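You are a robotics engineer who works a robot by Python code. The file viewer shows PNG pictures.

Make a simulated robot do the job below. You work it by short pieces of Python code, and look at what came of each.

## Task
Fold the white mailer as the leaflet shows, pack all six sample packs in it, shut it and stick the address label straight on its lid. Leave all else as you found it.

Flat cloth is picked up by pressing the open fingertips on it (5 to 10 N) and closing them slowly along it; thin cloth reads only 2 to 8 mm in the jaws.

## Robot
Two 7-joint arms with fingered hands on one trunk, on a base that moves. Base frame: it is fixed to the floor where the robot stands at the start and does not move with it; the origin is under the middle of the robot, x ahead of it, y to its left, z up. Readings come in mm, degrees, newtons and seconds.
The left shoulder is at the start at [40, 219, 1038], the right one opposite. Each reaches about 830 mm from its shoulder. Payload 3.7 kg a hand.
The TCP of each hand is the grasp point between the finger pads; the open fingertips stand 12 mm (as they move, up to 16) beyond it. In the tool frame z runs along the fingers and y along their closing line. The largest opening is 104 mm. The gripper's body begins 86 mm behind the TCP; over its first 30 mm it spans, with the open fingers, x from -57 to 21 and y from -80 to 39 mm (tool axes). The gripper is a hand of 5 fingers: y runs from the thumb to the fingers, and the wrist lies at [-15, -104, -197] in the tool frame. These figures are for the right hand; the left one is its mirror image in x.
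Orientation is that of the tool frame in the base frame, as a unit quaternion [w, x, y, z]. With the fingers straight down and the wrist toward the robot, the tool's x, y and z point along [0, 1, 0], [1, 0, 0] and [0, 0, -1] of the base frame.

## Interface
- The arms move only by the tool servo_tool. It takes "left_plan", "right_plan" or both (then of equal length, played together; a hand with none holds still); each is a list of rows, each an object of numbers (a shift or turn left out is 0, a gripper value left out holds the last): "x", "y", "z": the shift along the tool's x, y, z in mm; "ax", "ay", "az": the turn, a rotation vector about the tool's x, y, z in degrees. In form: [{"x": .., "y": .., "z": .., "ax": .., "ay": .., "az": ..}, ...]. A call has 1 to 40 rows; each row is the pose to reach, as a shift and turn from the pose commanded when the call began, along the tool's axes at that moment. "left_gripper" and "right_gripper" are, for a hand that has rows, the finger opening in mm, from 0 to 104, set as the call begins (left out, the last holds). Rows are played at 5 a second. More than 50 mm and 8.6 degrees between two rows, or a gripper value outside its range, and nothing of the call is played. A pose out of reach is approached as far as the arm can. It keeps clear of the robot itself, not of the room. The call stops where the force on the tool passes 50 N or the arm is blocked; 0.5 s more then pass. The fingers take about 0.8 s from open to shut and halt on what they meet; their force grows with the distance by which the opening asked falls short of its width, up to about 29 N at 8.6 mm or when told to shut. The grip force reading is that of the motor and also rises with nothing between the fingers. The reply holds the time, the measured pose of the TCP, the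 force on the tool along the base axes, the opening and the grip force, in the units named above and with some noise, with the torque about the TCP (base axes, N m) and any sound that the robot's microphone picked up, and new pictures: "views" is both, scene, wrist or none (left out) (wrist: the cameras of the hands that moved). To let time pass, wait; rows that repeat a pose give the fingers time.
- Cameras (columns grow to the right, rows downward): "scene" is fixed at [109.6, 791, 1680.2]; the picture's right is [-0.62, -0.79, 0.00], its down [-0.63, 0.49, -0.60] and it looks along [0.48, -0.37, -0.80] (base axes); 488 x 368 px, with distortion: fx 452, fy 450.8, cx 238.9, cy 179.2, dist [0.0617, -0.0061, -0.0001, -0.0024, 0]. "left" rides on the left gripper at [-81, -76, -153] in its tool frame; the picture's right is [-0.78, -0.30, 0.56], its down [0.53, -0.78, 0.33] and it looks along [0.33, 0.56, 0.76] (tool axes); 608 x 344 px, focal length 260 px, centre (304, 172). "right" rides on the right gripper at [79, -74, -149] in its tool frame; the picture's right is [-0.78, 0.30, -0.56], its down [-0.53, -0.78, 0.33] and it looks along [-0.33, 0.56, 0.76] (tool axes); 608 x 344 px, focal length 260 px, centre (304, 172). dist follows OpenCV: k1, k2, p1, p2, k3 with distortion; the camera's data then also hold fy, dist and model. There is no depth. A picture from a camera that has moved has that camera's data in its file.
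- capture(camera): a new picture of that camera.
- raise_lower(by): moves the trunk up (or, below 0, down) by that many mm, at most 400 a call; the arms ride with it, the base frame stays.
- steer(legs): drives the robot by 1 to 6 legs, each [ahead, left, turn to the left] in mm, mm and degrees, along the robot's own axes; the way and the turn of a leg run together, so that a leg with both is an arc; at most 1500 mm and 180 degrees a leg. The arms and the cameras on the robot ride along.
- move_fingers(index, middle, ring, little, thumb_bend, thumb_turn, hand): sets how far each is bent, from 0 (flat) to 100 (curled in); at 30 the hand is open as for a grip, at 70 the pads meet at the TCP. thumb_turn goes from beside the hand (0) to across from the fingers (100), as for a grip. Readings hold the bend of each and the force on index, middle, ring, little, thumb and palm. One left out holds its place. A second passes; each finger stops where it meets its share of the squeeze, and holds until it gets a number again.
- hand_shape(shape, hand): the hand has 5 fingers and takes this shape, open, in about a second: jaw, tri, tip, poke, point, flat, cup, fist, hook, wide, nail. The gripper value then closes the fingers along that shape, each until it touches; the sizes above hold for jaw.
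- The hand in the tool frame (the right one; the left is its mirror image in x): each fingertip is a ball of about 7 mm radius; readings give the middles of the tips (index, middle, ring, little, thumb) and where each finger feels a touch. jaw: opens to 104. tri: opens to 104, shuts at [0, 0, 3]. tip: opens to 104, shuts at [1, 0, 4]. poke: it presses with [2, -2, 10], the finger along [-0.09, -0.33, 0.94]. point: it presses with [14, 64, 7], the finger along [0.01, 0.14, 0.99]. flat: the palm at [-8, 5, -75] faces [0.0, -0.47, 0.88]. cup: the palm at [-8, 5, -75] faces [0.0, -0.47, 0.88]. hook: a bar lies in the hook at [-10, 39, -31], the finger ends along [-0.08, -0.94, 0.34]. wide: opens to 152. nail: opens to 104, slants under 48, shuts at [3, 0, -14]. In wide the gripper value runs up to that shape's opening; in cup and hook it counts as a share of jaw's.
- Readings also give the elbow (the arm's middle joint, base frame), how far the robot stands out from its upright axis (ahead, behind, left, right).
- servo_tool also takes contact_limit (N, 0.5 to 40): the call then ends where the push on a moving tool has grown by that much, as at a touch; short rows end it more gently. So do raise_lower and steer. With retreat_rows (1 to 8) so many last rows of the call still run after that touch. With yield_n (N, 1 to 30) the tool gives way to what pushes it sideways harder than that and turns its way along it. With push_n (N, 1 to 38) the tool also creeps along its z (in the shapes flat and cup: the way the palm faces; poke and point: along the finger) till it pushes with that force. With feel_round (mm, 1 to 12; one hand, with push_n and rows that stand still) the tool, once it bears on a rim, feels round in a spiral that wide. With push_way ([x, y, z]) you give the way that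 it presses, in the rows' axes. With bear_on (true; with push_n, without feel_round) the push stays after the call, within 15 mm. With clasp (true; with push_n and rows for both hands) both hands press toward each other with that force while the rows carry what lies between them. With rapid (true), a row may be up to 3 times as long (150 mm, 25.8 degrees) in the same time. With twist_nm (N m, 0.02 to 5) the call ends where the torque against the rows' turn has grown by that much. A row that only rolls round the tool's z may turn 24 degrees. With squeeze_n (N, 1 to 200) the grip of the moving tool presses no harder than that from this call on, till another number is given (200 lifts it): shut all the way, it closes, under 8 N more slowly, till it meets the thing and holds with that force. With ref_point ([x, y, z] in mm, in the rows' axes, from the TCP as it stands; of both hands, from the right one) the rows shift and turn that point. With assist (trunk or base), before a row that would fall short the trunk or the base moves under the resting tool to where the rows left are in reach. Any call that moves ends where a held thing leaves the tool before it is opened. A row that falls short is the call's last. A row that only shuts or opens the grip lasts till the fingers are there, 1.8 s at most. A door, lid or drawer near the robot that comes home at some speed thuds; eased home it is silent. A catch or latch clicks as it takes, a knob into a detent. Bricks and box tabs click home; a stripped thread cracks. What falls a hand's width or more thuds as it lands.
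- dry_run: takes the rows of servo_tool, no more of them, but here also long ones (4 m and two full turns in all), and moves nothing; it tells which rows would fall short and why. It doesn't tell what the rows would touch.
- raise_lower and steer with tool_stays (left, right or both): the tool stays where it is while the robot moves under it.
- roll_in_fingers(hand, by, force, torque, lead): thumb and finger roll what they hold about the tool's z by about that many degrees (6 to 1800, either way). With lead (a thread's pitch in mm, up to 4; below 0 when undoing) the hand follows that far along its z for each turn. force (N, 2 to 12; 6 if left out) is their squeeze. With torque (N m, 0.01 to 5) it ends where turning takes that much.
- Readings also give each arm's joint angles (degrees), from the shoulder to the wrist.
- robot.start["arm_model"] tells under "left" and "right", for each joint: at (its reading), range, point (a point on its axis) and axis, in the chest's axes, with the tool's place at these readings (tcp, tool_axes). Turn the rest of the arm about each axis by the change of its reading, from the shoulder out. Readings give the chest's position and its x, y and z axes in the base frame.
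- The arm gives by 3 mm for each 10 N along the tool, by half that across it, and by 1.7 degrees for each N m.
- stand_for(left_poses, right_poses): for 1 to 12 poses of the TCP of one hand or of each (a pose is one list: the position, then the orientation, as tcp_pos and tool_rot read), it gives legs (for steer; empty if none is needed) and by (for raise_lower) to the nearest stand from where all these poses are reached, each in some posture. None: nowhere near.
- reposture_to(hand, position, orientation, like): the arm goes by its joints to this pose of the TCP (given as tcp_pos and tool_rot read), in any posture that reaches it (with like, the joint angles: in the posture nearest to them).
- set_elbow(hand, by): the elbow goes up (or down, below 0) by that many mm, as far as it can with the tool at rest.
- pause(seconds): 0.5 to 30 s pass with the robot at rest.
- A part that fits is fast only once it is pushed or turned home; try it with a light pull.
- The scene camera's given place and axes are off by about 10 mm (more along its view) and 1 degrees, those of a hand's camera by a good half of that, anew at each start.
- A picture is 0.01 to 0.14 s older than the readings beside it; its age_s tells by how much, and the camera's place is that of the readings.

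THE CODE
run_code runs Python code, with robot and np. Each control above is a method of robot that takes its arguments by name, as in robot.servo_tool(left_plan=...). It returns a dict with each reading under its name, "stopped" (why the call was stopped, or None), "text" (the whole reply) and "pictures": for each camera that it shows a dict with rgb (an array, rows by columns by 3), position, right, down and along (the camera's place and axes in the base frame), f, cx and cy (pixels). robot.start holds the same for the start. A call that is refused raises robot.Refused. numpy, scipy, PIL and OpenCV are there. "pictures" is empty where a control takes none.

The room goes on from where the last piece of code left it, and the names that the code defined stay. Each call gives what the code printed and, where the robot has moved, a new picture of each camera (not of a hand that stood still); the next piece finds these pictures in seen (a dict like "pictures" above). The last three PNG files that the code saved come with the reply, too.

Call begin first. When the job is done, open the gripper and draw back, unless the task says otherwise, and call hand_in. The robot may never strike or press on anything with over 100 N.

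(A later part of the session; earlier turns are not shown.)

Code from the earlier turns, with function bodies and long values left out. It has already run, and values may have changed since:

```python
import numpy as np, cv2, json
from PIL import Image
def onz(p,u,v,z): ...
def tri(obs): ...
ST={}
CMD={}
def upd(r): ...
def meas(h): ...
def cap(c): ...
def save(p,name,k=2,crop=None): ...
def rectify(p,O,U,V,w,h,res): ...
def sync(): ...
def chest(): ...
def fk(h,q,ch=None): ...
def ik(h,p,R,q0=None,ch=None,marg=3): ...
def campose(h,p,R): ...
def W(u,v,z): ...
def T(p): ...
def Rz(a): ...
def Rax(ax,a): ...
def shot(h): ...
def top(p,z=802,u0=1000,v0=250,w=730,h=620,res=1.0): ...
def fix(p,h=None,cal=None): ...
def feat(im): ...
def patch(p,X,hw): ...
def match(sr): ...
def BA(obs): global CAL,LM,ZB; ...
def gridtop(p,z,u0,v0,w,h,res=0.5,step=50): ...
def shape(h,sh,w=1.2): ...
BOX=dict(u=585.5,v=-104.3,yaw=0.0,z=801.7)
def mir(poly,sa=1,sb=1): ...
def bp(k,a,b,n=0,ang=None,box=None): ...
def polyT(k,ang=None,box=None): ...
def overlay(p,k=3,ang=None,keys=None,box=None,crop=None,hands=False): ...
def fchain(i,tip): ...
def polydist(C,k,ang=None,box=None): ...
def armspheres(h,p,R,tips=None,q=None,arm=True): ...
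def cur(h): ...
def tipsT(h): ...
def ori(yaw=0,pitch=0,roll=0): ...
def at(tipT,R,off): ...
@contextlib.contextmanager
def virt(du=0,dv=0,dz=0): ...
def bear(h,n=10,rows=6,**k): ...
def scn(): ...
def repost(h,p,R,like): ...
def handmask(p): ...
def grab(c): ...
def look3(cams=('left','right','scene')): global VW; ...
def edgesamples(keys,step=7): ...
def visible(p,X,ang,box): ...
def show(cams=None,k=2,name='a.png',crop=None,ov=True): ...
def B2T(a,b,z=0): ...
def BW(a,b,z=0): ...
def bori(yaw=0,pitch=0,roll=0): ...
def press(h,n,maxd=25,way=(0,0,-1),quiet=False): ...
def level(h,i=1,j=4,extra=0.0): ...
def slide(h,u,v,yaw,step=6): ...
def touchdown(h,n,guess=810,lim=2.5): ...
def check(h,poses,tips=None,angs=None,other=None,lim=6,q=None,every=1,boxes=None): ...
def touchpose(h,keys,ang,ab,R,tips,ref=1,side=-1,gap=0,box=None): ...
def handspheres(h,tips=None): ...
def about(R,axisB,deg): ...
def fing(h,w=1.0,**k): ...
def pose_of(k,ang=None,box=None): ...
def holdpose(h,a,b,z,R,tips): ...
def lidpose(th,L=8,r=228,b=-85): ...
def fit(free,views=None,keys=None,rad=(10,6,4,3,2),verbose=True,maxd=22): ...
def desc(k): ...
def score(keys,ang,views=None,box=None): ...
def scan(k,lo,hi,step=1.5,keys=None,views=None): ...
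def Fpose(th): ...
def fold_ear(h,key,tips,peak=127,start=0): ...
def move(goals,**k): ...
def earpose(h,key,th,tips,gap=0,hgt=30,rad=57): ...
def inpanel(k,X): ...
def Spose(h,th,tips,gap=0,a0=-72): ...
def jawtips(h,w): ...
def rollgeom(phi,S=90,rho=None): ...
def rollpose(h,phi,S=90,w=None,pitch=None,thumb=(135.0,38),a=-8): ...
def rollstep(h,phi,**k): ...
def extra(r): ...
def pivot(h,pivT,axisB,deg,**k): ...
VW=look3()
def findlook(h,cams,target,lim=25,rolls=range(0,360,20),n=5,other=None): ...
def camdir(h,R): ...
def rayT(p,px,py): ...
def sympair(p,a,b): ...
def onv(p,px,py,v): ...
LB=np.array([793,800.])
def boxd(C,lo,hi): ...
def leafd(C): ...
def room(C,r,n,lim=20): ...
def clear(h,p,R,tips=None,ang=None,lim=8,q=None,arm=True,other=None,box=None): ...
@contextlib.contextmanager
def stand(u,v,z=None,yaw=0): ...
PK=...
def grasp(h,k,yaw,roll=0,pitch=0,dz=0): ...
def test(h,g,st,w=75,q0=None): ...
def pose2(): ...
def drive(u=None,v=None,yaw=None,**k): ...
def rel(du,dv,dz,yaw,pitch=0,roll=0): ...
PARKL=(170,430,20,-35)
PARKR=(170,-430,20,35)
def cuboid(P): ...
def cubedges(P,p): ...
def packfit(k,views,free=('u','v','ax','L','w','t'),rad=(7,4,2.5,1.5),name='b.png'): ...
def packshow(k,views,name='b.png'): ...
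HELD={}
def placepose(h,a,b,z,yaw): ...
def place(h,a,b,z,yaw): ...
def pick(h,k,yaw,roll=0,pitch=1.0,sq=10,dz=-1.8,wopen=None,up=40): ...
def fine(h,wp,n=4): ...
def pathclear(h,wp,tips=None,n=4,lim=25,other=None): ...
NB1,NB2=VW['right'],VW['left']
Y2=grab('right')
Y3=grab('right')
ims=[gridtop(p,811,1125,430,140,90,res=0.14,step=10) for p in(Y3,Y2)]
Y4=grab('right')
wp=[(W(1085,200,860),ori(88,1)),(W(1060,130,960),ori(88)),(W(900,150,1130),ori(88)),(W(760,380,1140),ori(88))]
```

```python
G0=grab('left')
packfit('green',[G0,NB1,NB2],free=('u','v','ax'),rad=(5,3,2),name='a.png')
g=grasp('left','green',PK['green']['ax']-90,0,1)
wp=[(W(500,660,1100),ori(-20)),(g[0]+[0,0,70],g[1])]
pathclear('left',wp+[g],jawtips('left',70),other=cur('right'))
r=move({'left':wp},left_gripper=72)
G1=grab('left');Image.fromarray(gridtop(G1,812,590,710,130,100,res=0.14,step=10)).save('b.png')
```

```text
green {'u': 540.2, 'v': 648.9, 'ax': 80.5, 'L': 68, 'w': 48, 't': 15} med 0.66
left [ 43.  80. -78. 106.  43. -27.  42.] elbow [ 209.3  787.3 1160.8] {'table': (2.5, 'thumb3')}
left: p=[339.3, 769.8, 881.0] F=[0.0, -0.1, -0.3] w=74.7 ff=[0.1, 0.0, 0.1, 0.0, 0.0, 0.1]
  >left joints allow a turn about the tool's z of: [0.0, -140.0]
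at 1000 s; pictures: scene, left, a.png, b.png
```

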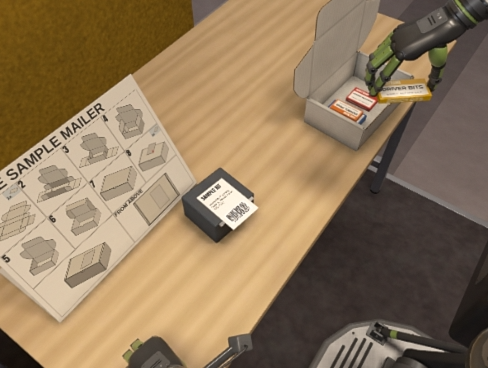

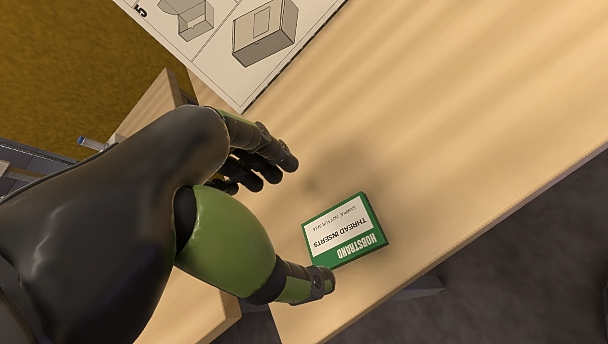

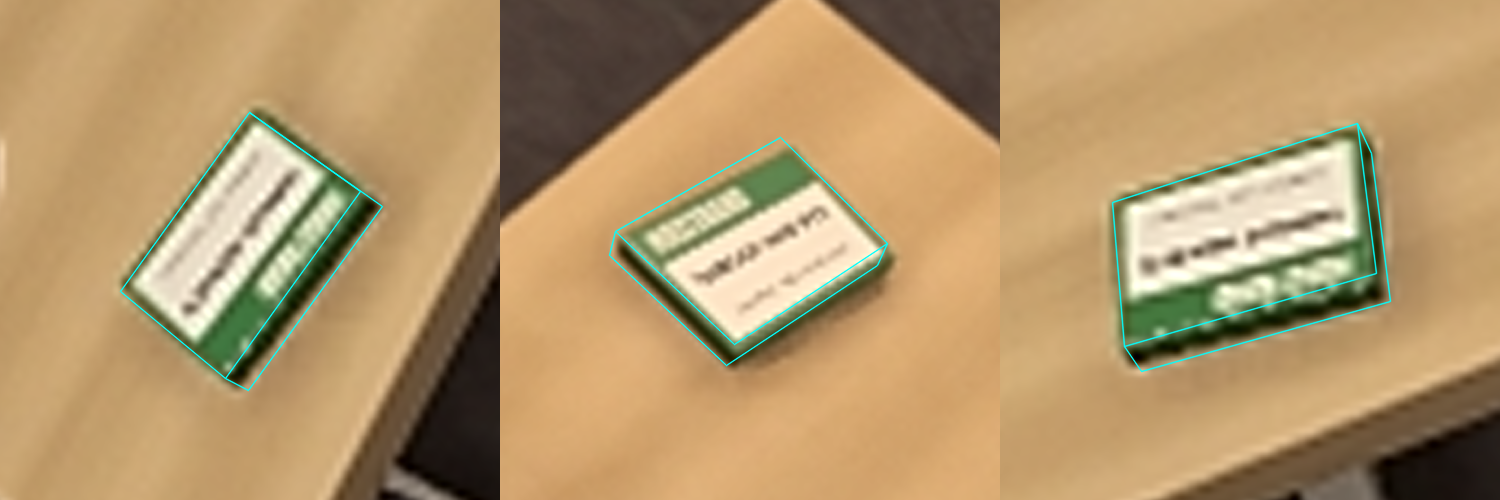

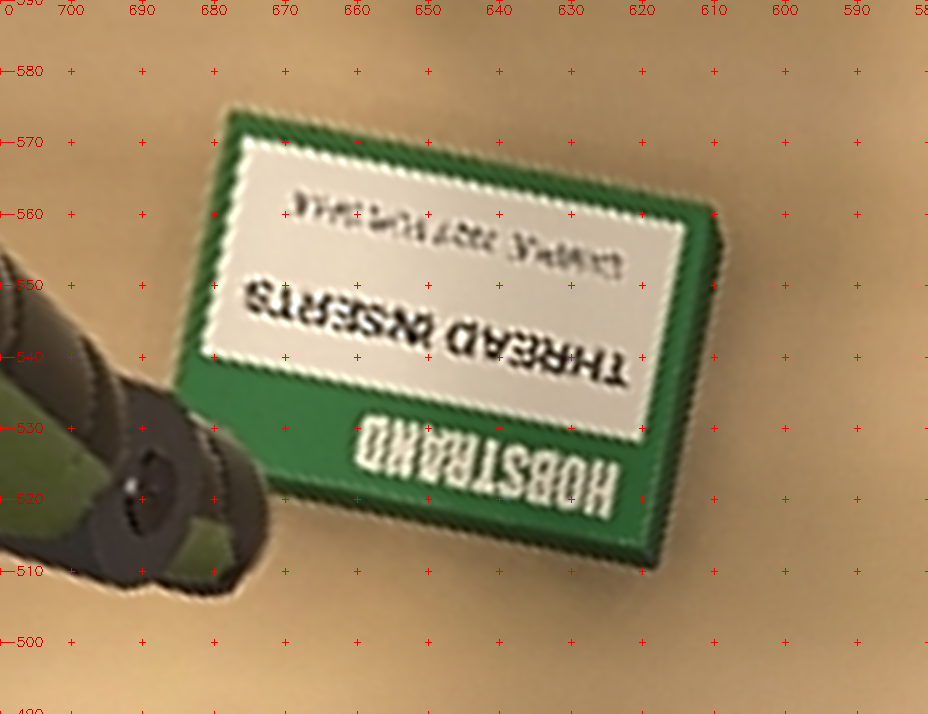

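```python
PK['green'].update(u=543.3,v=648.5,ax=79,w=49,L=69,t=12)
ok=pick('left','green',-11)
if ok:
    gl=rel(*PARKL);wp=[(W(500,660,1080),ori(-20)),gl];pathclear('left',wp)
    r=move({'left':wp},step=25,quiet=True)
    r=upd(robot.raise_lower(by=-100));sync()
    with stand(110,-130): print([clear(h,*CMD[h],lim=60) for h in CMD],T(CMD['right'][0]))
    drive(110,-130,0)
    g=placepose('right',1,-42,13.5,0);up=(g[0]+[0,0,135]+W(-25,0,0),g[1])
    wp=[up,(g[0]+[0,0,82],g[1]),g]
    check('right',wp,ST['right_fingertips'],lim=15,other=cur('left'));check('right',wp[-1:],jawtips('right',102),lim=15)
```

```text
down stopped in row 9 (left hand): the force on the tool changed by as much as was asked; the commanded pose now lies on the row's line, as far along as the tool got [ 0.2 -0.3  0.7] [808.4 807.8 812.3 825.4 807.2] [0.0, 0.1, 0.0, 0.0, 0.9, 0.1]
shut 43.8 [4.8, 2.8, 1.7, 0.0, 11.2, 0.0] [-0.6 -0.3  1.9] [807.9 808.1 811.9 825.7 808.3]
up 43.9 [5.1, 3.2, 1.6, 0.0, 9.7, 0.0] [-0.3 -0.3 -0.1] None
left [ 85. 126. -42. 115. 136. -96. -27.] elbow [ -17.   741.8 1239.8] {}
[{}, {}] [ 438.7 -326.5 1040. ]
drive [ 109.2 -124.3   -0.2] z 1112.7 None []
r 0 [ 571.4 -222.4  961.7] [  75   32  -64  120   48 -106   76]  {}
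r 1 [ 596.4 -222.4  908.7] [ 70  33 -69 116  41 -98  74]  {}
r 2 [ 596.4 -222.4  826.7] [ 62  34 -75 113  31 -89  76]  {'base': (12.8, 'index3'), 'B': (11.9, 'middle1')}
r 0 [ 596.4 -222.4  826.7] [ 57  32 -68 113  28 -92  72]  {'base': (13.2, 'thumb3'), 'B': (8.6, 'middle2')}
at 1019 s; pictures: scene, right, left
```

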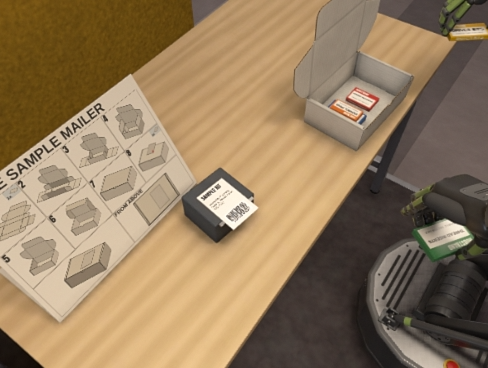

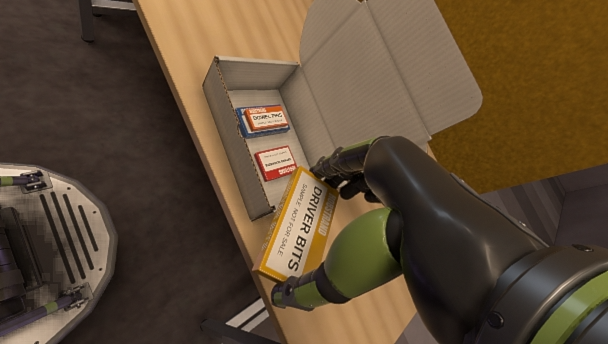

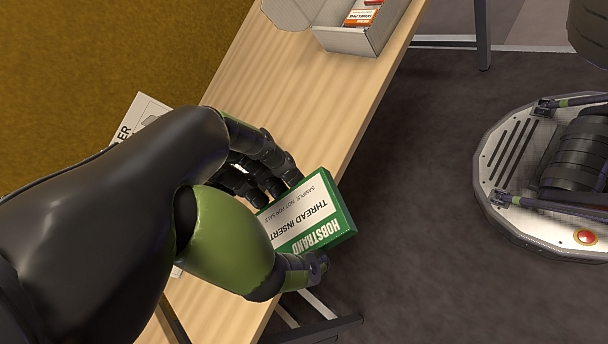

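```python
r=move({'right':[(BW(-90,-80,200),bori(15)),up]},step=25,quiet=True)
look3();fit(['u','v','yaw']);packfit('red',[VW['right'],VW['scene']],free=('u','v','ax'),rad=(3,2))
def boxab(P): return (Rz(-BOX['yaw'])@np.array([P['u']-BOX['u'],P['v']-BOX['v'],0]))[:2].round(1)
print('red at',boxab(PK['red']))
```

```text
{'u': 599.1, 'v': -180.6, 'yaw': -4.2} med 0.46 n 1280
red {'u': 599.6, 'v': -225.2, 'ax': -182.0, 'L': 74.1, 'w': 54.3, 't': 11.5, 'z0': np.float64(803.1)} med 0.21
red at [  3.7 -44.4]
at 1021 s; pictures: scene, right, b.png
```

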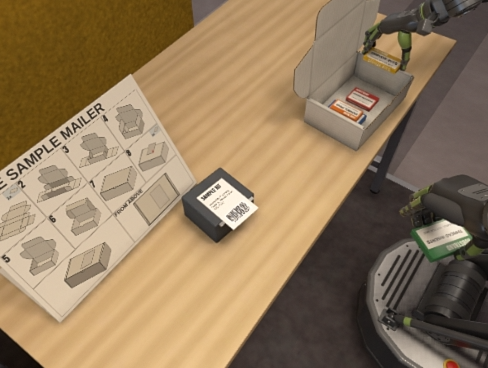

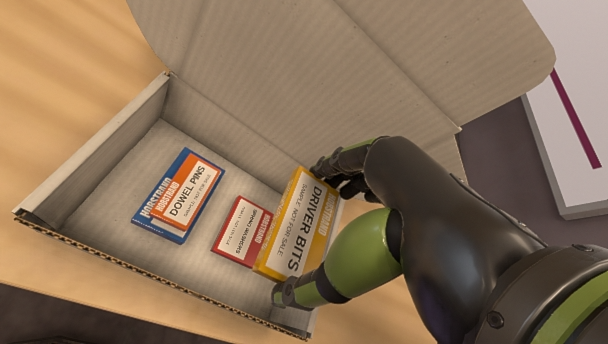

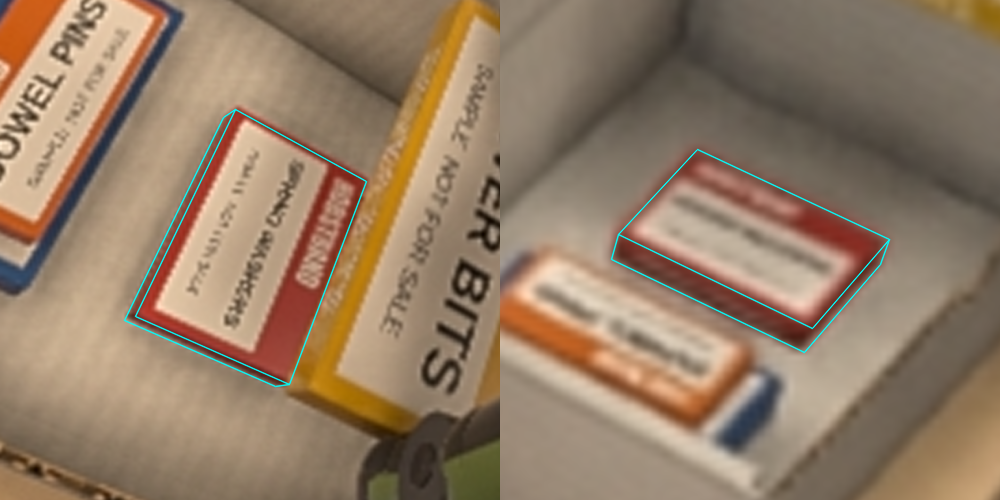

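```python
def place(h,a,b,z,yaw,lengthwise=False):
    g=placepose(h,a,b,z,yaw)
    r=move({h:[(g[0]+[0,0,max(25,95-z)],g[1]),(g[0]+[0,0,14],g[1])]},step=12,quiet=True)
    print('near',T(r[h+'_ft_force']),r[h+'_finger forces'])
    r=move({h:(g[0]-[0,0,7],g[1])},step=1.5,quiet=True,contact_limit=3.5)
    print('touch',bool(r.get('stopped')),'dz',round(ST[h+'_tcp_pos'][2]-g[0][2],1),T(r[h+'_ft_force']),r[h+'_finger forces'])
    if not r.get('stopped'): return False
    w=r[h+'_width']
    r=move({h:(None,None)},hold=7,quiet=True,squeeze_n=200,**{h+'_gripper':float(min(104,w+17))})
    print('open',r[h+'_width'],r[h+'_finger forces'],extra(r))
    r=move({h:(CMD[h][0]+[0,0,24],None)},step=6,quiet=True)
    r=move({h:[(g[0]+[0,0,100-z],None),(g[0]+[0,0,135-z]+W(-25,0,0),None)]},step=20,quiet=True)
    k=HELD.pop(h)['k'];c=B2T(a,b,z);PK[k].update(u=float(c[0]),v=float(c[1]),z0=float(c[2]),ax=BOX['yaw']+yaw-(0 if lengthwise else 90));return True
if place('right',3,-44,13.5,0,True):
    look3(('right',));save(VW['right'],'a.png',1.5)
    packfit('orange',[VW['right']],free=('u','v','ax'),rad=(3,2));print(boxab(PK['orange']))
    gr=rel(*PARKR);wp=[(BW(-90,-150,220),bori(20)),gr];pathclear('right',wp)
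    r=move({'right':wp},quiet=True,right_gripper=60)
```

```text
near [ 0.4  0.2 -0.8] [3.5, 3.9, 0.0, 0.0, 7.4, 0.1]
touch True dz 0.5 [ 0.1  0.4 -0.4] [3.5, 3.8, 0.1, 0.0, 7.5, 0.1]
open 97.9 [0.0, 0.1, 0.0, 0.0, 0.0, 0.0] []
orange {'u': 609.4, 'v': -141.7, 'ax': -183.0, 'L': 80, 'w': 40, 't': 12, 'z0': np.float64(819.7)} med 0.32
[ 7.5 39.6]
right [ 101.  117.  -46.  116.  131. -105.  -18.] elbow [  17.6 -635.4 1101.3] {}
at 1042 s; pictures: scene, right, a.png, b.png
```

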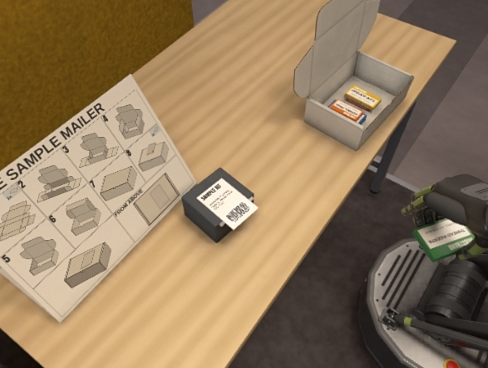

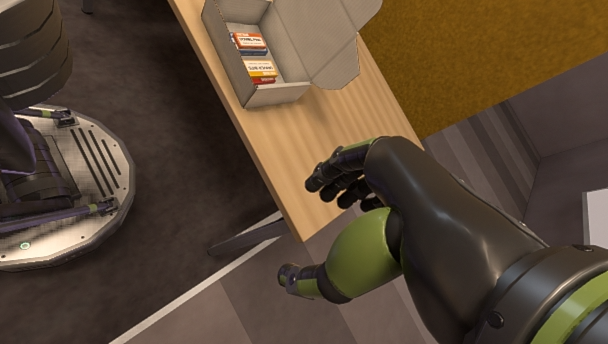

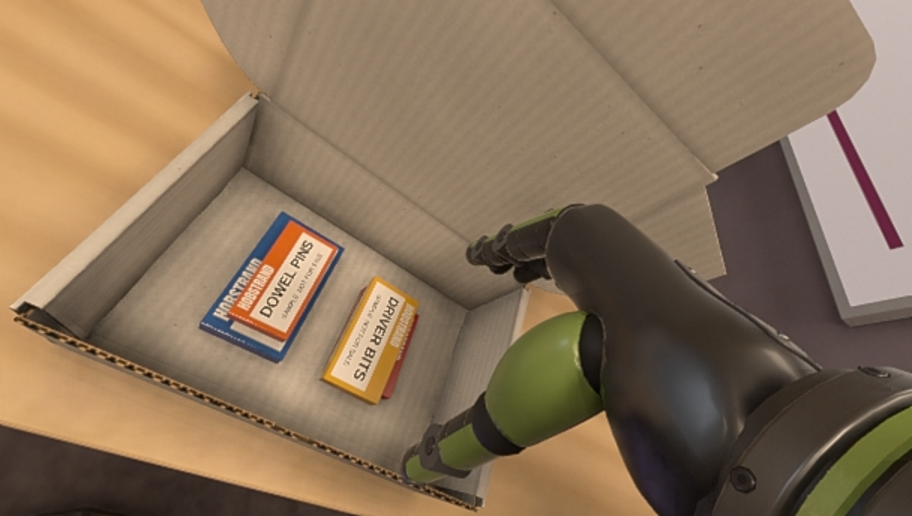

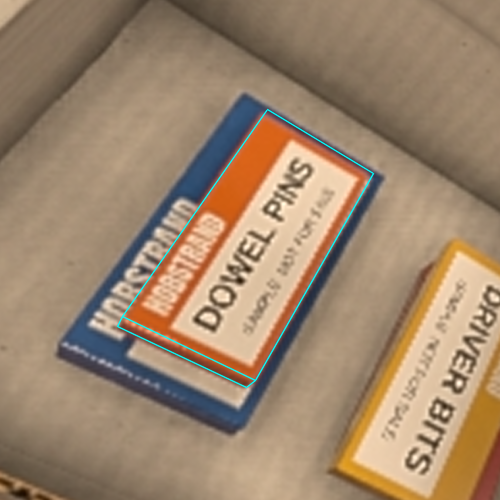

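```python
g=placepose('left',8,40,32,-90);up=(g[0]+[0,0,105]+W(-25,0,0),g[1])
wp=[(BW(-80,200,220),bori(-70)),up];pathclear('left',wp+[g],lim=12)
r=move({'left':wp},step=25,quiet=True)
look3();fit(['u','v','yaw'])
if place('left',8,40,32,-90):
    look3(('left',));save(VW['left'],'a.png',1.5)
    gl=rel(*PARKL);wp=[(BW(-80,200,220),bori(-70)),gl];pathclear('left',wp)
    r=move({'left':wp},step=30,quiet=True,left_gripper=104)
for nm,a,b in (('sign near-bottom',(437,105),(208,38)),('sign far-bottom',(442,47),(150,88)),('post foot near',(406,120),(229,67)),('nb corner',(224,76),(332,136)),('first box',(362,137),(277,58)),('our corner',(186,64),(356,147))):
    X,e=tri([(NB1,*a),(NB2,*b)]);print(nm,T(X),e)
```

```text
left [ 68.  20. -68.  77.  93. -70. -45.] elbow [ 434.4  179.6 1007.4] {}
{'u': 598.0, 'v': -183.9, 'yaw': -4.0} med 0.49 n 982
near [ 0.4  0.3 -1. ] [5.3, 3.2, 0.8, 0.0, 9.1, 0.1]
touch True dz -0.9 [-0.1  0.6  1.5] [5.3, 3.1, 1.0, 0.1, 9.6, 0.0]
open 61.5 [0.0, 0.1, 0.0, 0.0, 0.0, 0.0] []
left [ 87. 125. -42. 115. 135. -97. -26.] elbow [ -15.4  357.7 1135.3] {}
sign near-bottom [1140.7 1216.1  942.6] [0.9, 0.9]
sign far-bottom [1128.8 1637.6  946. ] [0.8, 0.8]
post foot near [1166.7 1279.6  779.6] [3.8, 3.8]
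nb corner [553.4 824.4 775.8] [0.5, 0.5]
first box [978.  979.6 801.2] [1.1, 1.1]
our corner [482.2 761.  790.3] [3.5, 3.5]
at 1064 s; pictures: scene, left, a.png
```

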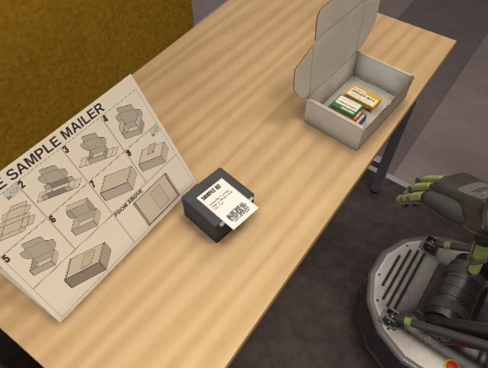

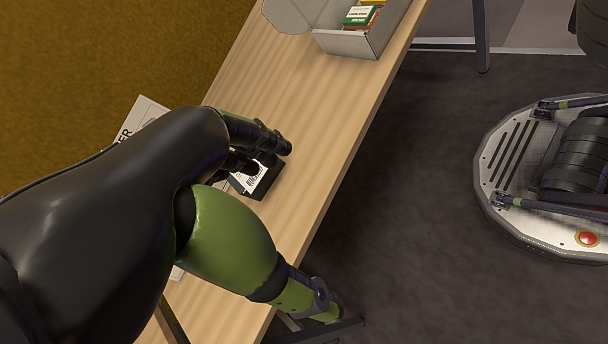

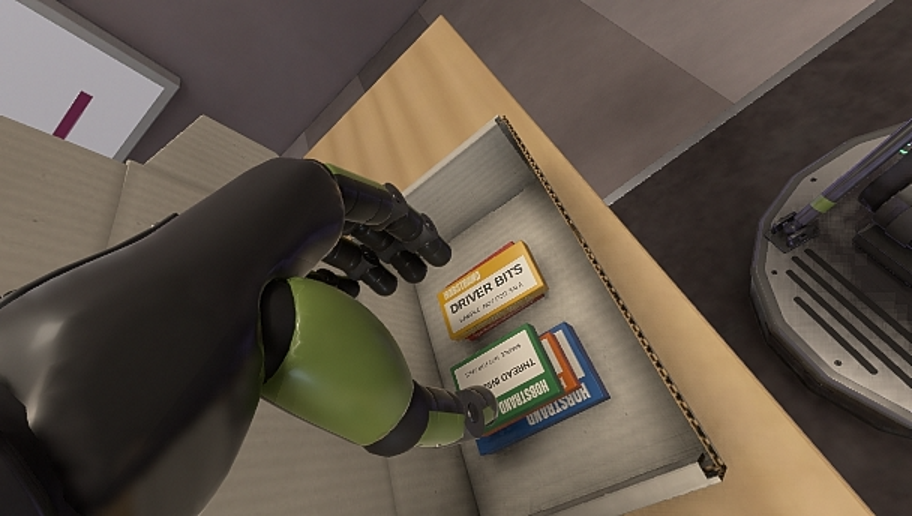

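```python
def room(C,r,n,lim=20):
    out={}
    def ribd(v0):
        P=C[:,[0,2]];A=np.array([978,805.]);B=np.array([900,990.]);d=B-A;t=np.clip((P-A)@d/(d@d),0,1);e=np.linalg.norm(P-A-t[:,None]*d,axis=1)
        ins=((P-A)@np.array([d[1],-d[0]])<0)&(P[:,1]<990)&((P-LB)@np.array([264,-149.])>0);e[ins]=0
        return np.hypot(e,np.maximum(0,abs(C[:,1]-v0)-4))
    for nm,d in (('leaflet',leafd(C)),('rib',np.minimum(ribd(352),ribd(604))),('foot',boxd(C,(793,265,795),(985,690,805))),('partition',boxd(C,(1205,-260,0),(1300,3000,2500))),('nb',boxd(C,(550,822,700),(1230,2000,790))),('nbthings',boxd(C,(620,965,700),(1230,2000,900))),('sign',boxd(C,(1120,1200,700),(1200,1700,1300)))):
        d=d-r;j=d.argmin()
        if d[j]<lim: out[nm]=(round(float(d[j]),1),str(n[j]))
    return out
print('rib foot',T(onz(Y4,158,188,803)),T(onz(Y4,270,23,803)),'foot corner',T(onz(Y4,96,318,803)))
for ro in(0,8):
  g=grasp('left','black',-54,ro,1)
  wpb=[(W(900,830,1120),g[1]),(W(1070,820,900),g[1]),(g[0]+[0,0,35],g[1]),g]
  for st in ((380,400,1112,-45),(360,430,1112,-45),(360,430,1112,-35),(330,470,1112,-45),(360,430,1200,-45)):
    with stand(*st):
        print(ro,st,'leg',round(np.hypot(st[0]-538,st[1]-709)),end=' ');pathclear('left',wpb,jawtips('left',102),lim=60)
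```

```text
rib foot [975.1 352.8 803. ] [974.7 606.4 803. ] foot corner [986.7 268.9 803. ]
0 (380, 400, 1112, -45) leg 347 left [  89.  102. -110.   72.  132.  -45.  -61.] elbow [ 749.3  782.  1107.5] {'partition': (56.9, 'little3'), 'leaflet': (4.6, 'cam'), 'table': (2.3, 'thumb3'), 'rib': (46.2, 'cam'), 'foot': (47.5, 'thumb3')}
0 (360, 430, 1112, -45) leg 331 left [  80.   97. -103.   69.  135.  -43.  -59.] elbow [ 753.   792.9 1112.3] {'partition': (56.9, 'little3'), 'leaflet': (4.6, 'cam'), 'table': (2.3, 'thumb3'), 'rib': (46.2, 'cam'), 'foot': (47.5, 'thumb3')}
0 (360, 430, 1112, -35) leg 331 left [ 57.  81. -71.  64. 122. -48. -52.] elbow [ 745.5  803.9 1081.5] {'partition': (56.9, 'little3'), 'leaflet': (4.6, 'cam'), 'table': (2.3, 'thumb3'), 'rib': (46.2, 'cam'), 'foot': (47.5, 'thumb3')}
0 (330, 470, 1112, -45) leg 317 left [ 67.  89. -89.  63. 133. -43. -55.] elbow [ 752.2  803.1 1104. ] {'partition': (56.9, 'little3'), 'leaflet': (4.6, 'cam'), 'table': (2.3, 'thumb3'), 'rib': (46.2, 'cam'), 'foot': (47.5, 'thumb3')}
0 (360, 430, 1200, -45) leg 331 left [ 37.  87. -79.  60. 161. -35. -81.] elbow [ 782.1  761.8 1175.9] {'SHORT': (5, 1, array([1070.,  820.,  900.])), 'partition': (56.9, 'little3'), 'leaflet': (4.6, 'cam'), 'table': (2.3, 'thumb3'), 'rib': (46.2, 'cam'), 'foot': (47.5, 'thumb3')}
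8 (380, 400, 1112, -45) leg 347 left [  95.  106. -113.   81.  117.  -39.  -53.] elbow [ 729.9  794.8 1099.4] {'leaflet': (-10.3, 'cam'), 'table': (2.6, 'thumb3'), 'partition': (59.2, 'little3'), 'rib': (22.8, 'cam'), 'foot': (47.5, 'thumb3')}
8 (360, 430, 1112, -45) leg 331 left [  87.  100. -108.   78.  119.  -35.  -50.] elbow [ 736.9  806.3 1109.3] {'leaflet': (-10.3, 'cam'), 'table': (2.6, 'thumb3'), 'partition': (59.2, 'little3'), 'rib': (22.8, 'cam'), 'foot': (47.5, 'thumb3')}
8 (360, 430, 1112, -35) leg 331 left [ 64.  85. -81.  74. 113. -38. -46.] elbow [ 734.8  815.9 1094.2] {'leaflet': (-10.3, 'cam'), 'table': (2.6, 'thumb3'), 'partition': (59.2, 'little3'), 'rib': (22.8, 'cam'), 'foot': (47.5, 'thumb3')}
8 (330, 470, 1112, -45) leg 317 left [ 76.  92. -98.  73. 119. -34. -47.] elbow [ 740.3  816.3 1109.4] {'leaflet': (-10.3, 'cam'), 'table': (2.6, 'thumb3'), 'partition': (59.2, 'little3'), 'rib': (22.8, 'cam'), 'foot': (47.5, 'thumb3')}
8 (360, 430, 1200, -45) leg 331 left [ 102.   91. -144.   70.  154.  -22.  -78.] elbow [ 771.8  774.2 1186.7] {'leaflet': (-10.3, 'cam'), 'table': (2.6, 'thumb3'), 'partition': (59.2, 'little3'), 'rib': (22.8, 'cam'), 'foot': (47.5, 'thumb3')}
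at 1064 s; pictures: none, as the robot has not moved
```

```python
for ro in(-8,-13):
  g=grasp('left','black',-54,ro,1)
  wpb=[(W(900,840,1100),g[1]),(W(1070,800,870),g[1]),(g[0]+[0,0,25],g[1]),g]
  for st in ((380,400,1112,-45),(385,400,1112,-38),(385,400,1060,-40)):
    with stand(*st):
        print(ro,st,'leg',round(np.hypot(st[0]-538,st[1]-709)),end=' ');pathclear('left',wpb,jawtips('left',102),lim=60)
for st in ((110,400,None,0),(110,400,None,-20),(110,400,None,-42),(250,400,None,-42),(385,400,None,-42)):
    with stand(*st):
        print(st,[(T(CMD[h][0]).round(),clear(h,*CMD[h],q=np.array(ST[h+'_joint angles']),lim=90)) for h in('left','right')])
```

```text
-8 (380, 400, 1112, -45) leg 347 left [ 106.   99. -125.   61.  137.  -56.  -62.] elbow [ 764.9  769.1 1093.6] {'leaflet': (19.2, 'fore'), 'SHORT': (4, 1, array([1070.,  800.,  870.])), 'partition': (55.2, 'little3'), 'table': (2.7, 'middle3'), 'foot': (47.6, 'thumb3')}
-8 (385, 400, 1112, -38) leg 345 left [ 63.  88. -85.  61. 140. -53. -62.] elbow [ 767.7  777.9 1100.5] {'partition': (55.2, 'little3'), 'table': (2.7, 'middle3'), 'leaflet': (23.0, 'fore'), 'foot': (47.6, 'thumb3')}
-8 (385, 400, 1060, -40) leg 345 left [ 70.  94. -84.  65. 134. -59. -55.] elbow [ 758.5  785.  1064.2] {'leaflet': (23.9, 'cam'), 'partition': (55.2, 'little3'), 'table': (2.7, 'middle3'), 'foot': (47.6, 'thumb3')}
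-13 (380, 400, 1112, -45) leg 347 left [ 51.  93. -83.  54. 157. -59. -71.] elbow [ 787.7  748.9 1115. ] {'leaflet': (16.4, 'fore'), 'SHORT': (12, 3, array([1070.,  800.,  870.])), 'partition': (54.4, 'little3'), 'table': (2.7, 'middle3'), 'foot': (47.7, 'thumb3')}
-13 (385, 400, 1112, -38) leg 345 left [ 58.  84. -79.  53. 143. -61. -63.] elbow [ 778.3  766.6 1090.4] {'SHORT': (10, 2, array([1070.,  800.,  870.])), 'partition': (54.4, 'little3'), 'table': (2.7, 'middle3'), 'leaflet': (24.1, 'fore'), 'foot': (47.7, 'thumb3')}
-13 (385, 400, 1060, -40) leg 345 left [ 51.  91. -65.  58. 138. -64. -57.] elbow [ 770.6  774.4 1060. ] {'leaflet': (27.9, 'fore'), 'SHORT': (9, 2, array([1070.,  800.,  870.])), 'partition': (54.4, 'little3'), 'table': (2.7, 'middle3'), 'foot': (47.7, 'thumb3')}
(110, 400, None, 0) [(array([ 283.,  829., 1131.]), {}), (array([ 278.,  -29., 1132.]), {})]
(110, 400, None, -20) [(array([ 419.,  744., 1131.]), {}), (array([ 122.,  -60., 1132.]), {})]
(110, 400, None, -42) [(array([ 526.,  603., 1131.]), {}), (array([ -52.,  -31., 1132.]), {})]
(250, 400, None, -42) [(array([ 666.,  603., 1131.]), {}), (array([  88.,  -31., 1132.]), {})]
(385, 400, None, -42) [(array([ 801.,  603., 1131.]), {}), (array([ 223.,  -31., 1132.]), {})]
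at 1064 s; pictures: none, as the robot has not moved
```

```python
drive(110,400,-40)
drive(385,400)
g=grasp('left','black',-54,-9,1)
wpb=[(W(900,830,1100),g[1]),(W(1030,780,930),g[1]),(W(1075,735,860),g[1]),(g[0]+[0,0,25],g[1]),g]
wz=pathclear('left',wpb,jawtips('left',102),lim=60)
def now(h,lim=70): print(h,'elbow',T(ST[h+'_elbow']),clear(h,*meas(h),q=np.array(ST[h+'_joint angles']),lim=lim))
if min(v[0] for k,v in wz.items() if k not in('table','SHORT'))>15:
    r=move({'left':wpb[:2]},step=22);now('left')
    K1=grab('left');save(K1,'a.png',2)
```

```text
drive [108.2 390.8 -39.4] z 1112.8 None []
drive [382.4 400.9 -39.7] z 1111.3 None []
left [ 70.  89. -95.  59. 144. -54. -64.] elbow [ 771.2  772.4 1103.4] {'leaflet': (21.7, 'fore'), 'table': (2.7, 'middle3'), 'partition': (53.9, 'little3'), 'foot': (47.6, 'thumb3')}
left: p=[770.5, 1036.5, 928.4] F=[-0.7, 0.3, -0.6] w=95.7 ff=[0.0, 0.1, 0.0, 0.0, 0.0, 0.1]
  >left joints allow a turn about the tool's z of: [20.0, -150.0]
left elbow [ 722.4  815.1 1121.6] {}
at 1080 s; pictures: scene, right, left, a.png
```

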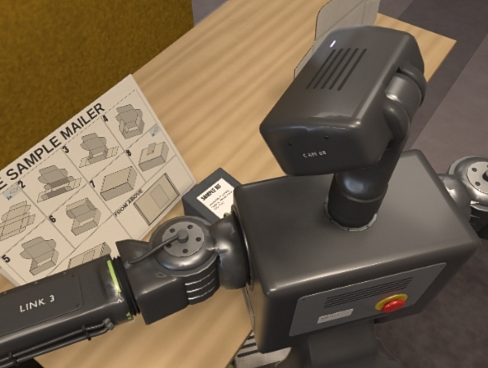

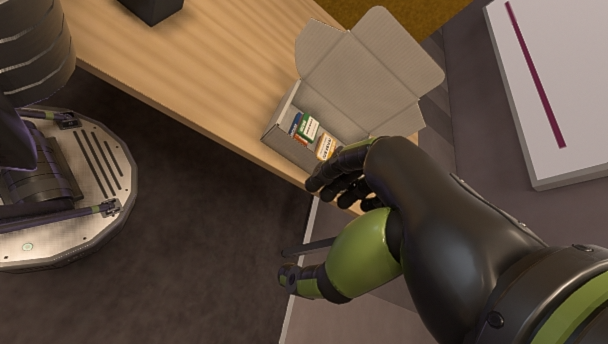

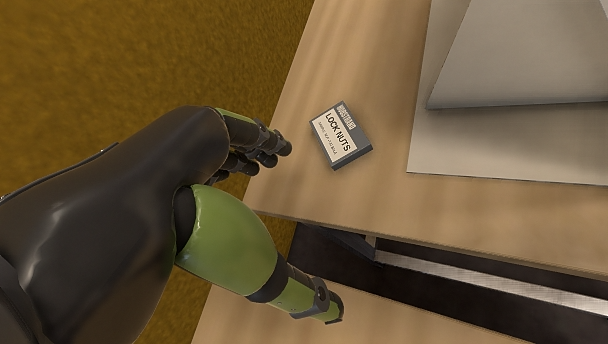

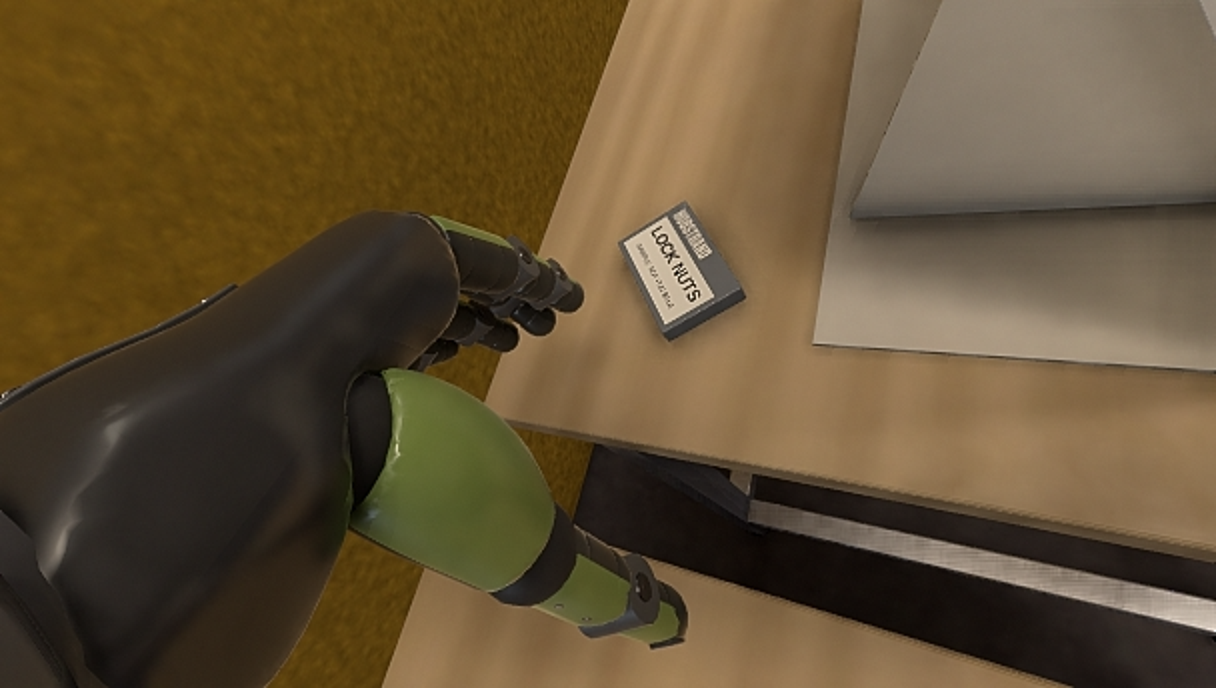

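```python
r=move({'left':wpb[2]},step=15,quiet=True,contact_limit=4);print(r.get('stopped'));now('left')
K2=grab('left')
if not r.get('stopped'):
    r=move({'left':wpb[3]},step=10,quiet=True,contact_limit=3);print(r.get('stopped'));now('left')
K3=grab('left')
Image.fromarray(np.hstack([gridtop(p,812,1140,705,125,130,res=0.18,step=10) for p in(K2,K3)])).save('a.png');print(tipsT('left'))
```

```text
None
left elbow [ 768.7  778.  1110.5] {'table': (49.4, 'ring3'), 'leaflet': (66.3, 'cam'), 'partition': (51.4, 'little2')}
None
left elbow [ 764.7  778.8 1110.4] {'table': (28.2, 'ring3'), 'leaflet': (24.2, 'cam'), 'foot': (55.7, 'thumb3'), 'partition': (52.6, 'little2')}
[[1102.8  592.3  840.1]
 [1116.7  602.3  835.9]
 [1131.1  610.6  835.2]
 [1143.6  624.3  853. ]
 [1039.2  690.6  836.6]]
at 1092 s; pictures: scene, left, a.png
```

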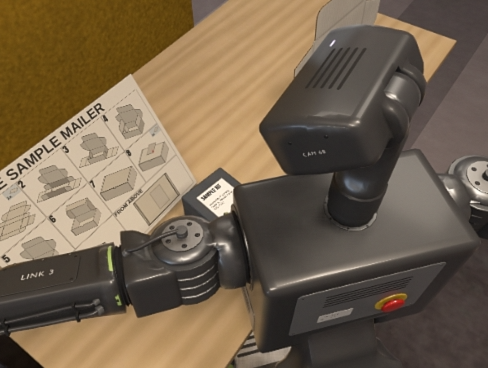

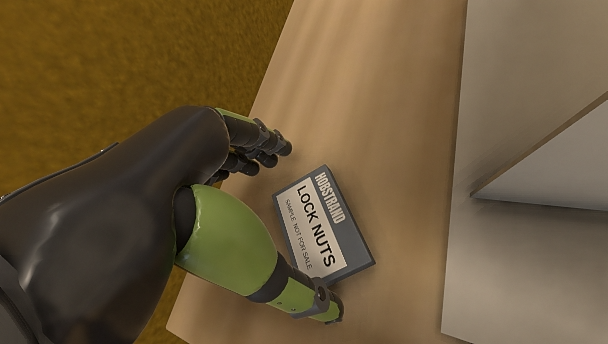

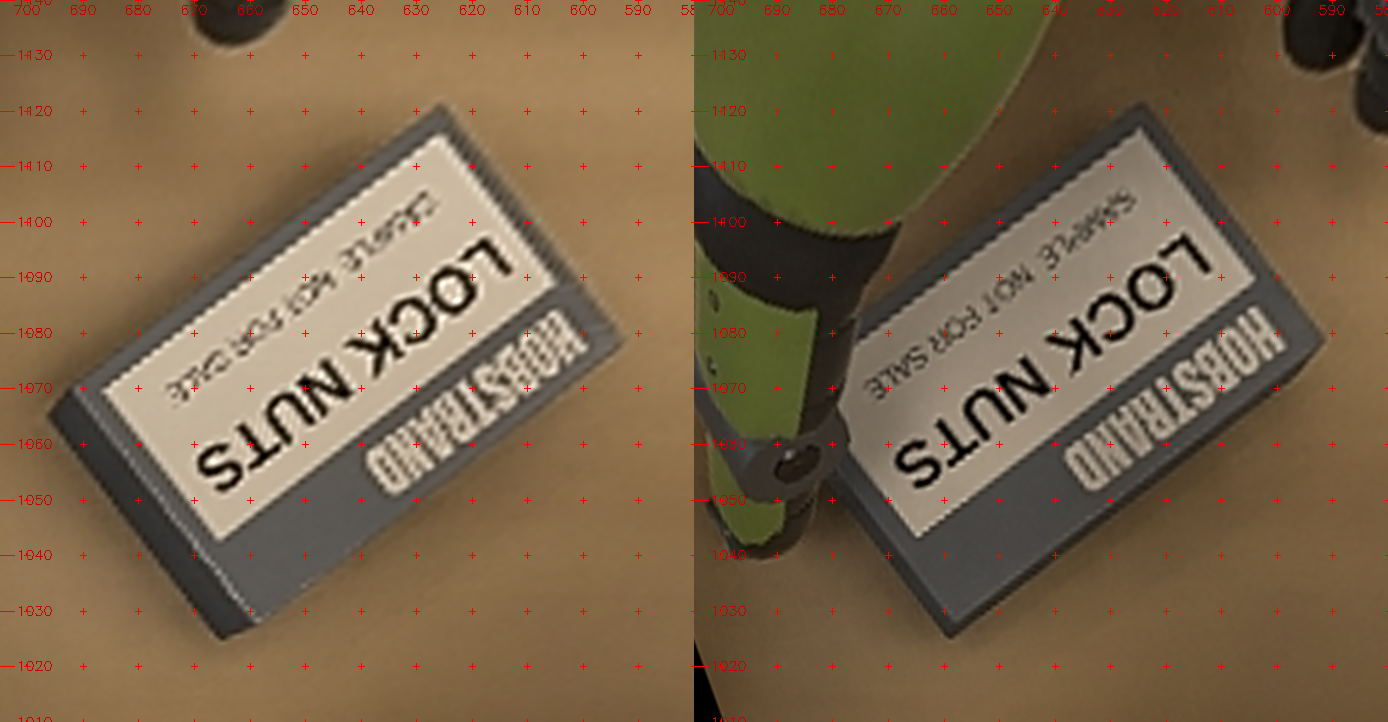

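```python
PK['black'].update(u=1075,v=641.7,L=83.5,w=54,t=13,ax=-53.3)
ok=pick('left','black',-53.3,roll=-8,pitch=1.0,wopen=104,up=8,dz=-1.5);now('left')
K4=grab('left');save(K4,'a.png',2)
```

```text
down None [0.  0.4 0.8] [812.6 808.8 808.5 826.6 809.1] [0.0, 0.0, 0.0, 0.0, 0.1, 0.0]
 more [812.4 808.6 808.2 826.3 808.7] [0.0, 0.5, 0.0, 0.0, 0.0, 0.1]
shut 82.5 [3.4, 4.6, 1.8, 0.0, 8.1, 0.0] [-0.3  0.2  0.4] [811.1 807.3 809.4 820.5 808.4]
up 82.5 [3.3, 3.1, 1.7, 0.0, 8.1, 0.0] [ 0.1 -0.3 -1.8] None
left elbow [ 762.5  784.7 1117.7] {'table': (23.6, 'middle3'), 'leaflet': (21.2, 'fore'), 'foot': (57.5, 'thumb3'), 'partition': (57.5, 'little1')}
at 1103 s; pictures: scene, left, a.png
```

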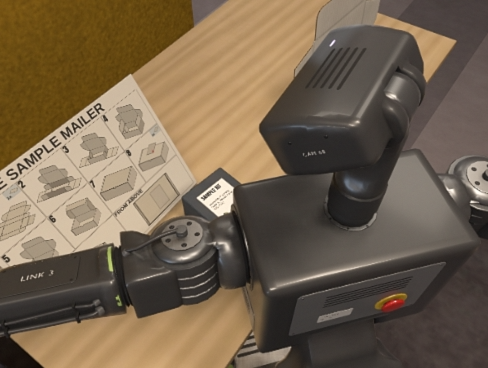

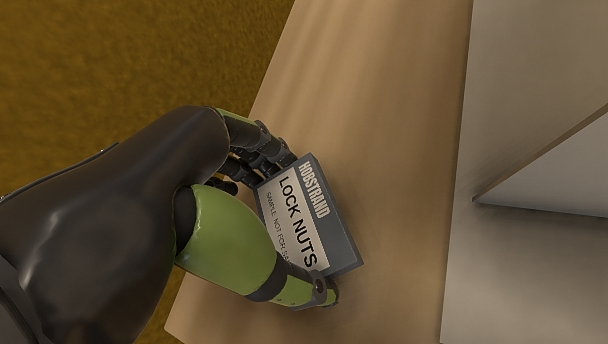

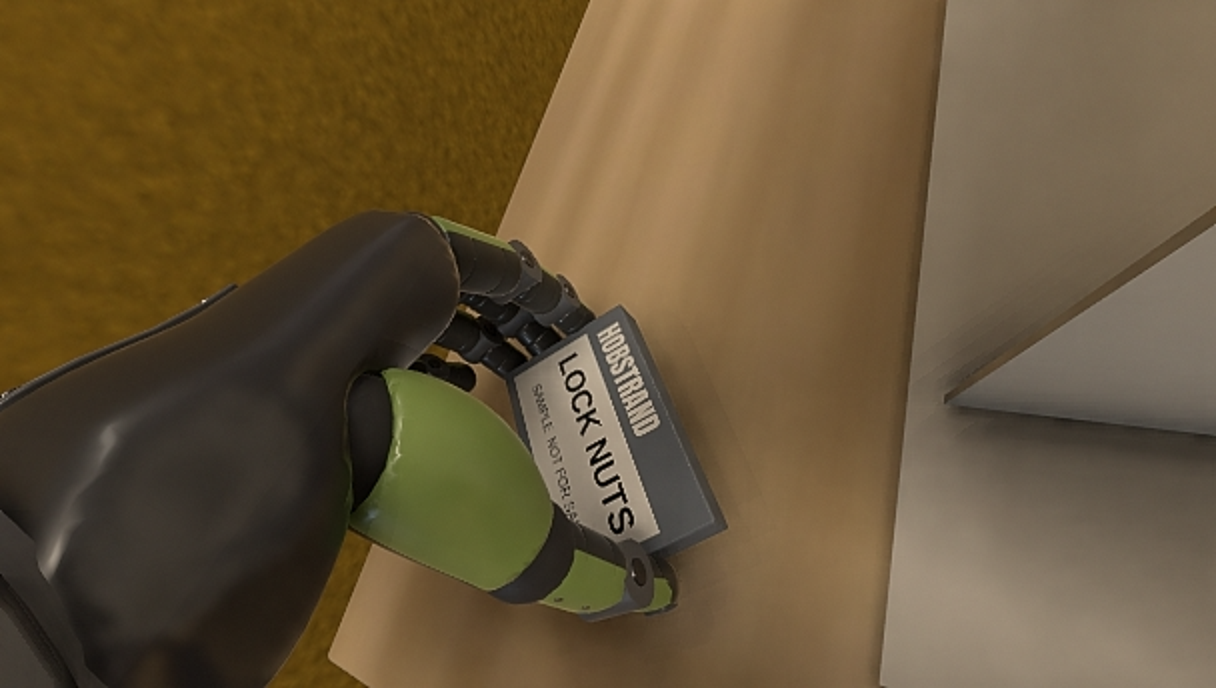

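```python
Rg=CMD['left'][1]
wp=[(W(1075,735,860),Rg),(W(1030,780,930),Rg),(W(900,830,1100),Rg),(W(800,640,1140),Rg)]
pathclear('left',wp,lim=40)
r=move({'left':wp[:1]},step=12,quiet=True);r=move({'left':wp[1:]},step=22)
drive(110,400,0)
with stand(110,-250): print([clear(h,*CMD[h],lim=60) for h in CMD],T(CMD['left'][0]))
drive(110,-250,0)
g=placepose('left',3,-44,26,0);up=(g[0]+[0,0,120]+W(-25,0,0),g[1])
wp=[(BW(-90,80,230),bori(-20,0,-8)),up];pathclear('left',wp+[(g[0]+[0,0,70],g[1]),g],lim=15,other=cur('right'))
```

```text
left [ 73. 140. -44. 113. 141. -83. -21.] elbow [ 524.1  847.8 1199.8] {'table': (29.7, 'middle3'), 'leaflet': (22.6, 'cam')}
left: p=[588.8, 838.2, 1140.9] F=[0.3, 0.1, -1.3] w=84.4 ff=[2.9, 2.6, 1.6, 0.0, 7.1, 0.0]
  >left joints allow a turn about the tool's z of: [80.0, -160.0]
drive [108.  395.8  -0.4] z 1114.2 None []
[{}, {}] [ 277.4  200.5 1140.5]
drive [ 115.7 -245.7    0.7] z 1113.0 None []
left [-63. 144.  47. 121.  45. -37. 109.] elbow [ 392.5  149.6 1222.8] {'SHORT': (79, 10, array([ 600.5, -229.8,  840. ])), 'L': (9.7, 'middle1'), 'B': (8.9, 'middle1')}
at 1119 s; pictures: scene, right, left
```

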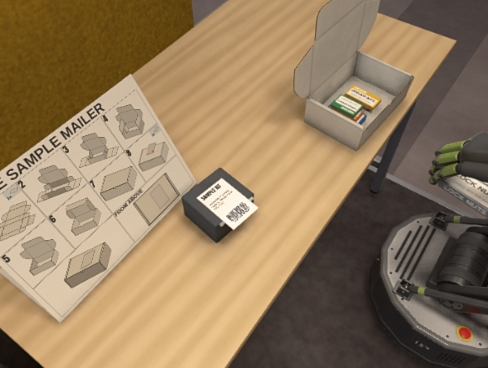

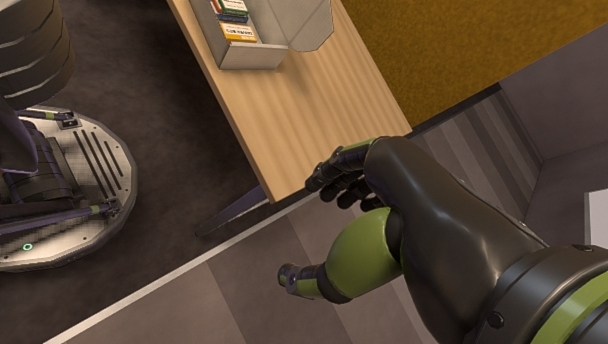

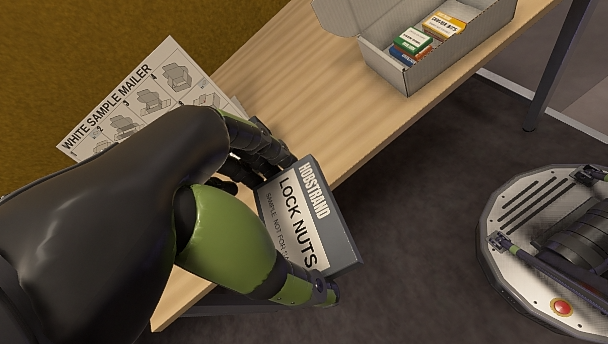

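```python
print(ST['left_joint angles'])
r=move({'left':(W(480,150,1060),ori(-30,0,-8))},step=22);print(ST['left_joint angles'],T(ST['left_elbow']))
pathclear('left',wp+[(g[0]+[0,0,70],g[1]),g],lim=15,other=cur('right'))
```

```text
[81.7, 131.8, -42.0, 113.1, 134.4, -90.7, -12.8]
left: p=[418.9, 279.5, 1060.1] F=[-0.2, -0.3, -0.7] w=82.8 ff=[3.1, 3.2, 1.5, 0.1, 7.6, 0.1]
  >left joints allow a turn about the tool's z of: [70.0, -70.0]
[66.2, 93.8, -40.4, 107.2, 114.8, -79.5, -9.9] [ 149.5  293.9 1133. ]
left [ 65.  26. -77. 110.  35. -81.  77.] elbow [419.4 101.  996.6] {'L': (9.7, 'middle1'), 'B': (8.9, 'middle1')}
at 1122 s; pictures: scene, left
```

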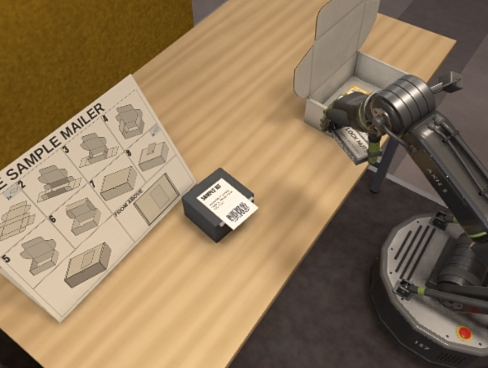

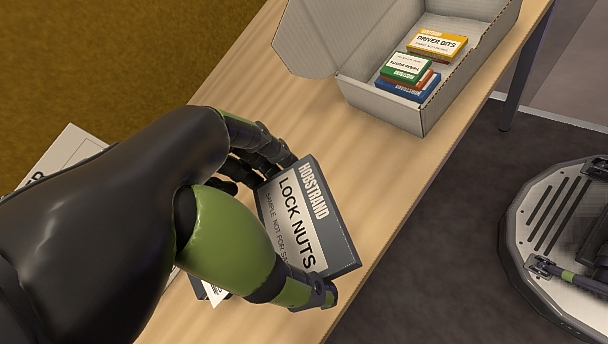

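```python
r=move({'left':wp},step=22,quiet=True)
look3();fit(['u','v','yaw']);packfit('yellow',[VW['left'],VW['scene']],free=('u','v','ax'),rad=(3,2));print(boxab(PK['yellow']))
ab=boxab(PK['yellow']);assert abs(ab[0]-3)<8 and abs(ab[1]+44)<8
if place('left',3,float(ab[1]),26,0,True):
    r=move({'left':(BW(-60,120,200),bori(-50))},step=25,quiet=True,left_gripper=50)
    look3();fit(['u','v','yaw']);show(['left','scene'],ov=False)
```

```text
{'u': 599.0, 'v': -185.7, 'yaw': -3.9} med 0.5 n 984
yellow {'u': 599.1, 'v': -225.0, 'ax': -3.8, 'L': 90.5, 'w': 45, 't': 12.5, 'z0': 815.2} med 0.44
[  2.8 -39.2]
near [ 0.3 -0.6 -1.1] [3.4, 2.9, 1.0, 0.0, 7.3, 0.1]
touch True dz -1.0 [0.4 1.  1.3] [3.5, 3.3, 1.3, 0.1, 7.7, 0.1]
open 100.4 [0.0, 0.0, 0.0, 0.0, 0.0, 0.1] []
{'u': 597.6, 'v': -181.9, 'yaw': -4.3} med 0.46 n 1102
at 1140 s; pictures: scene, left, b.png, a.png
```

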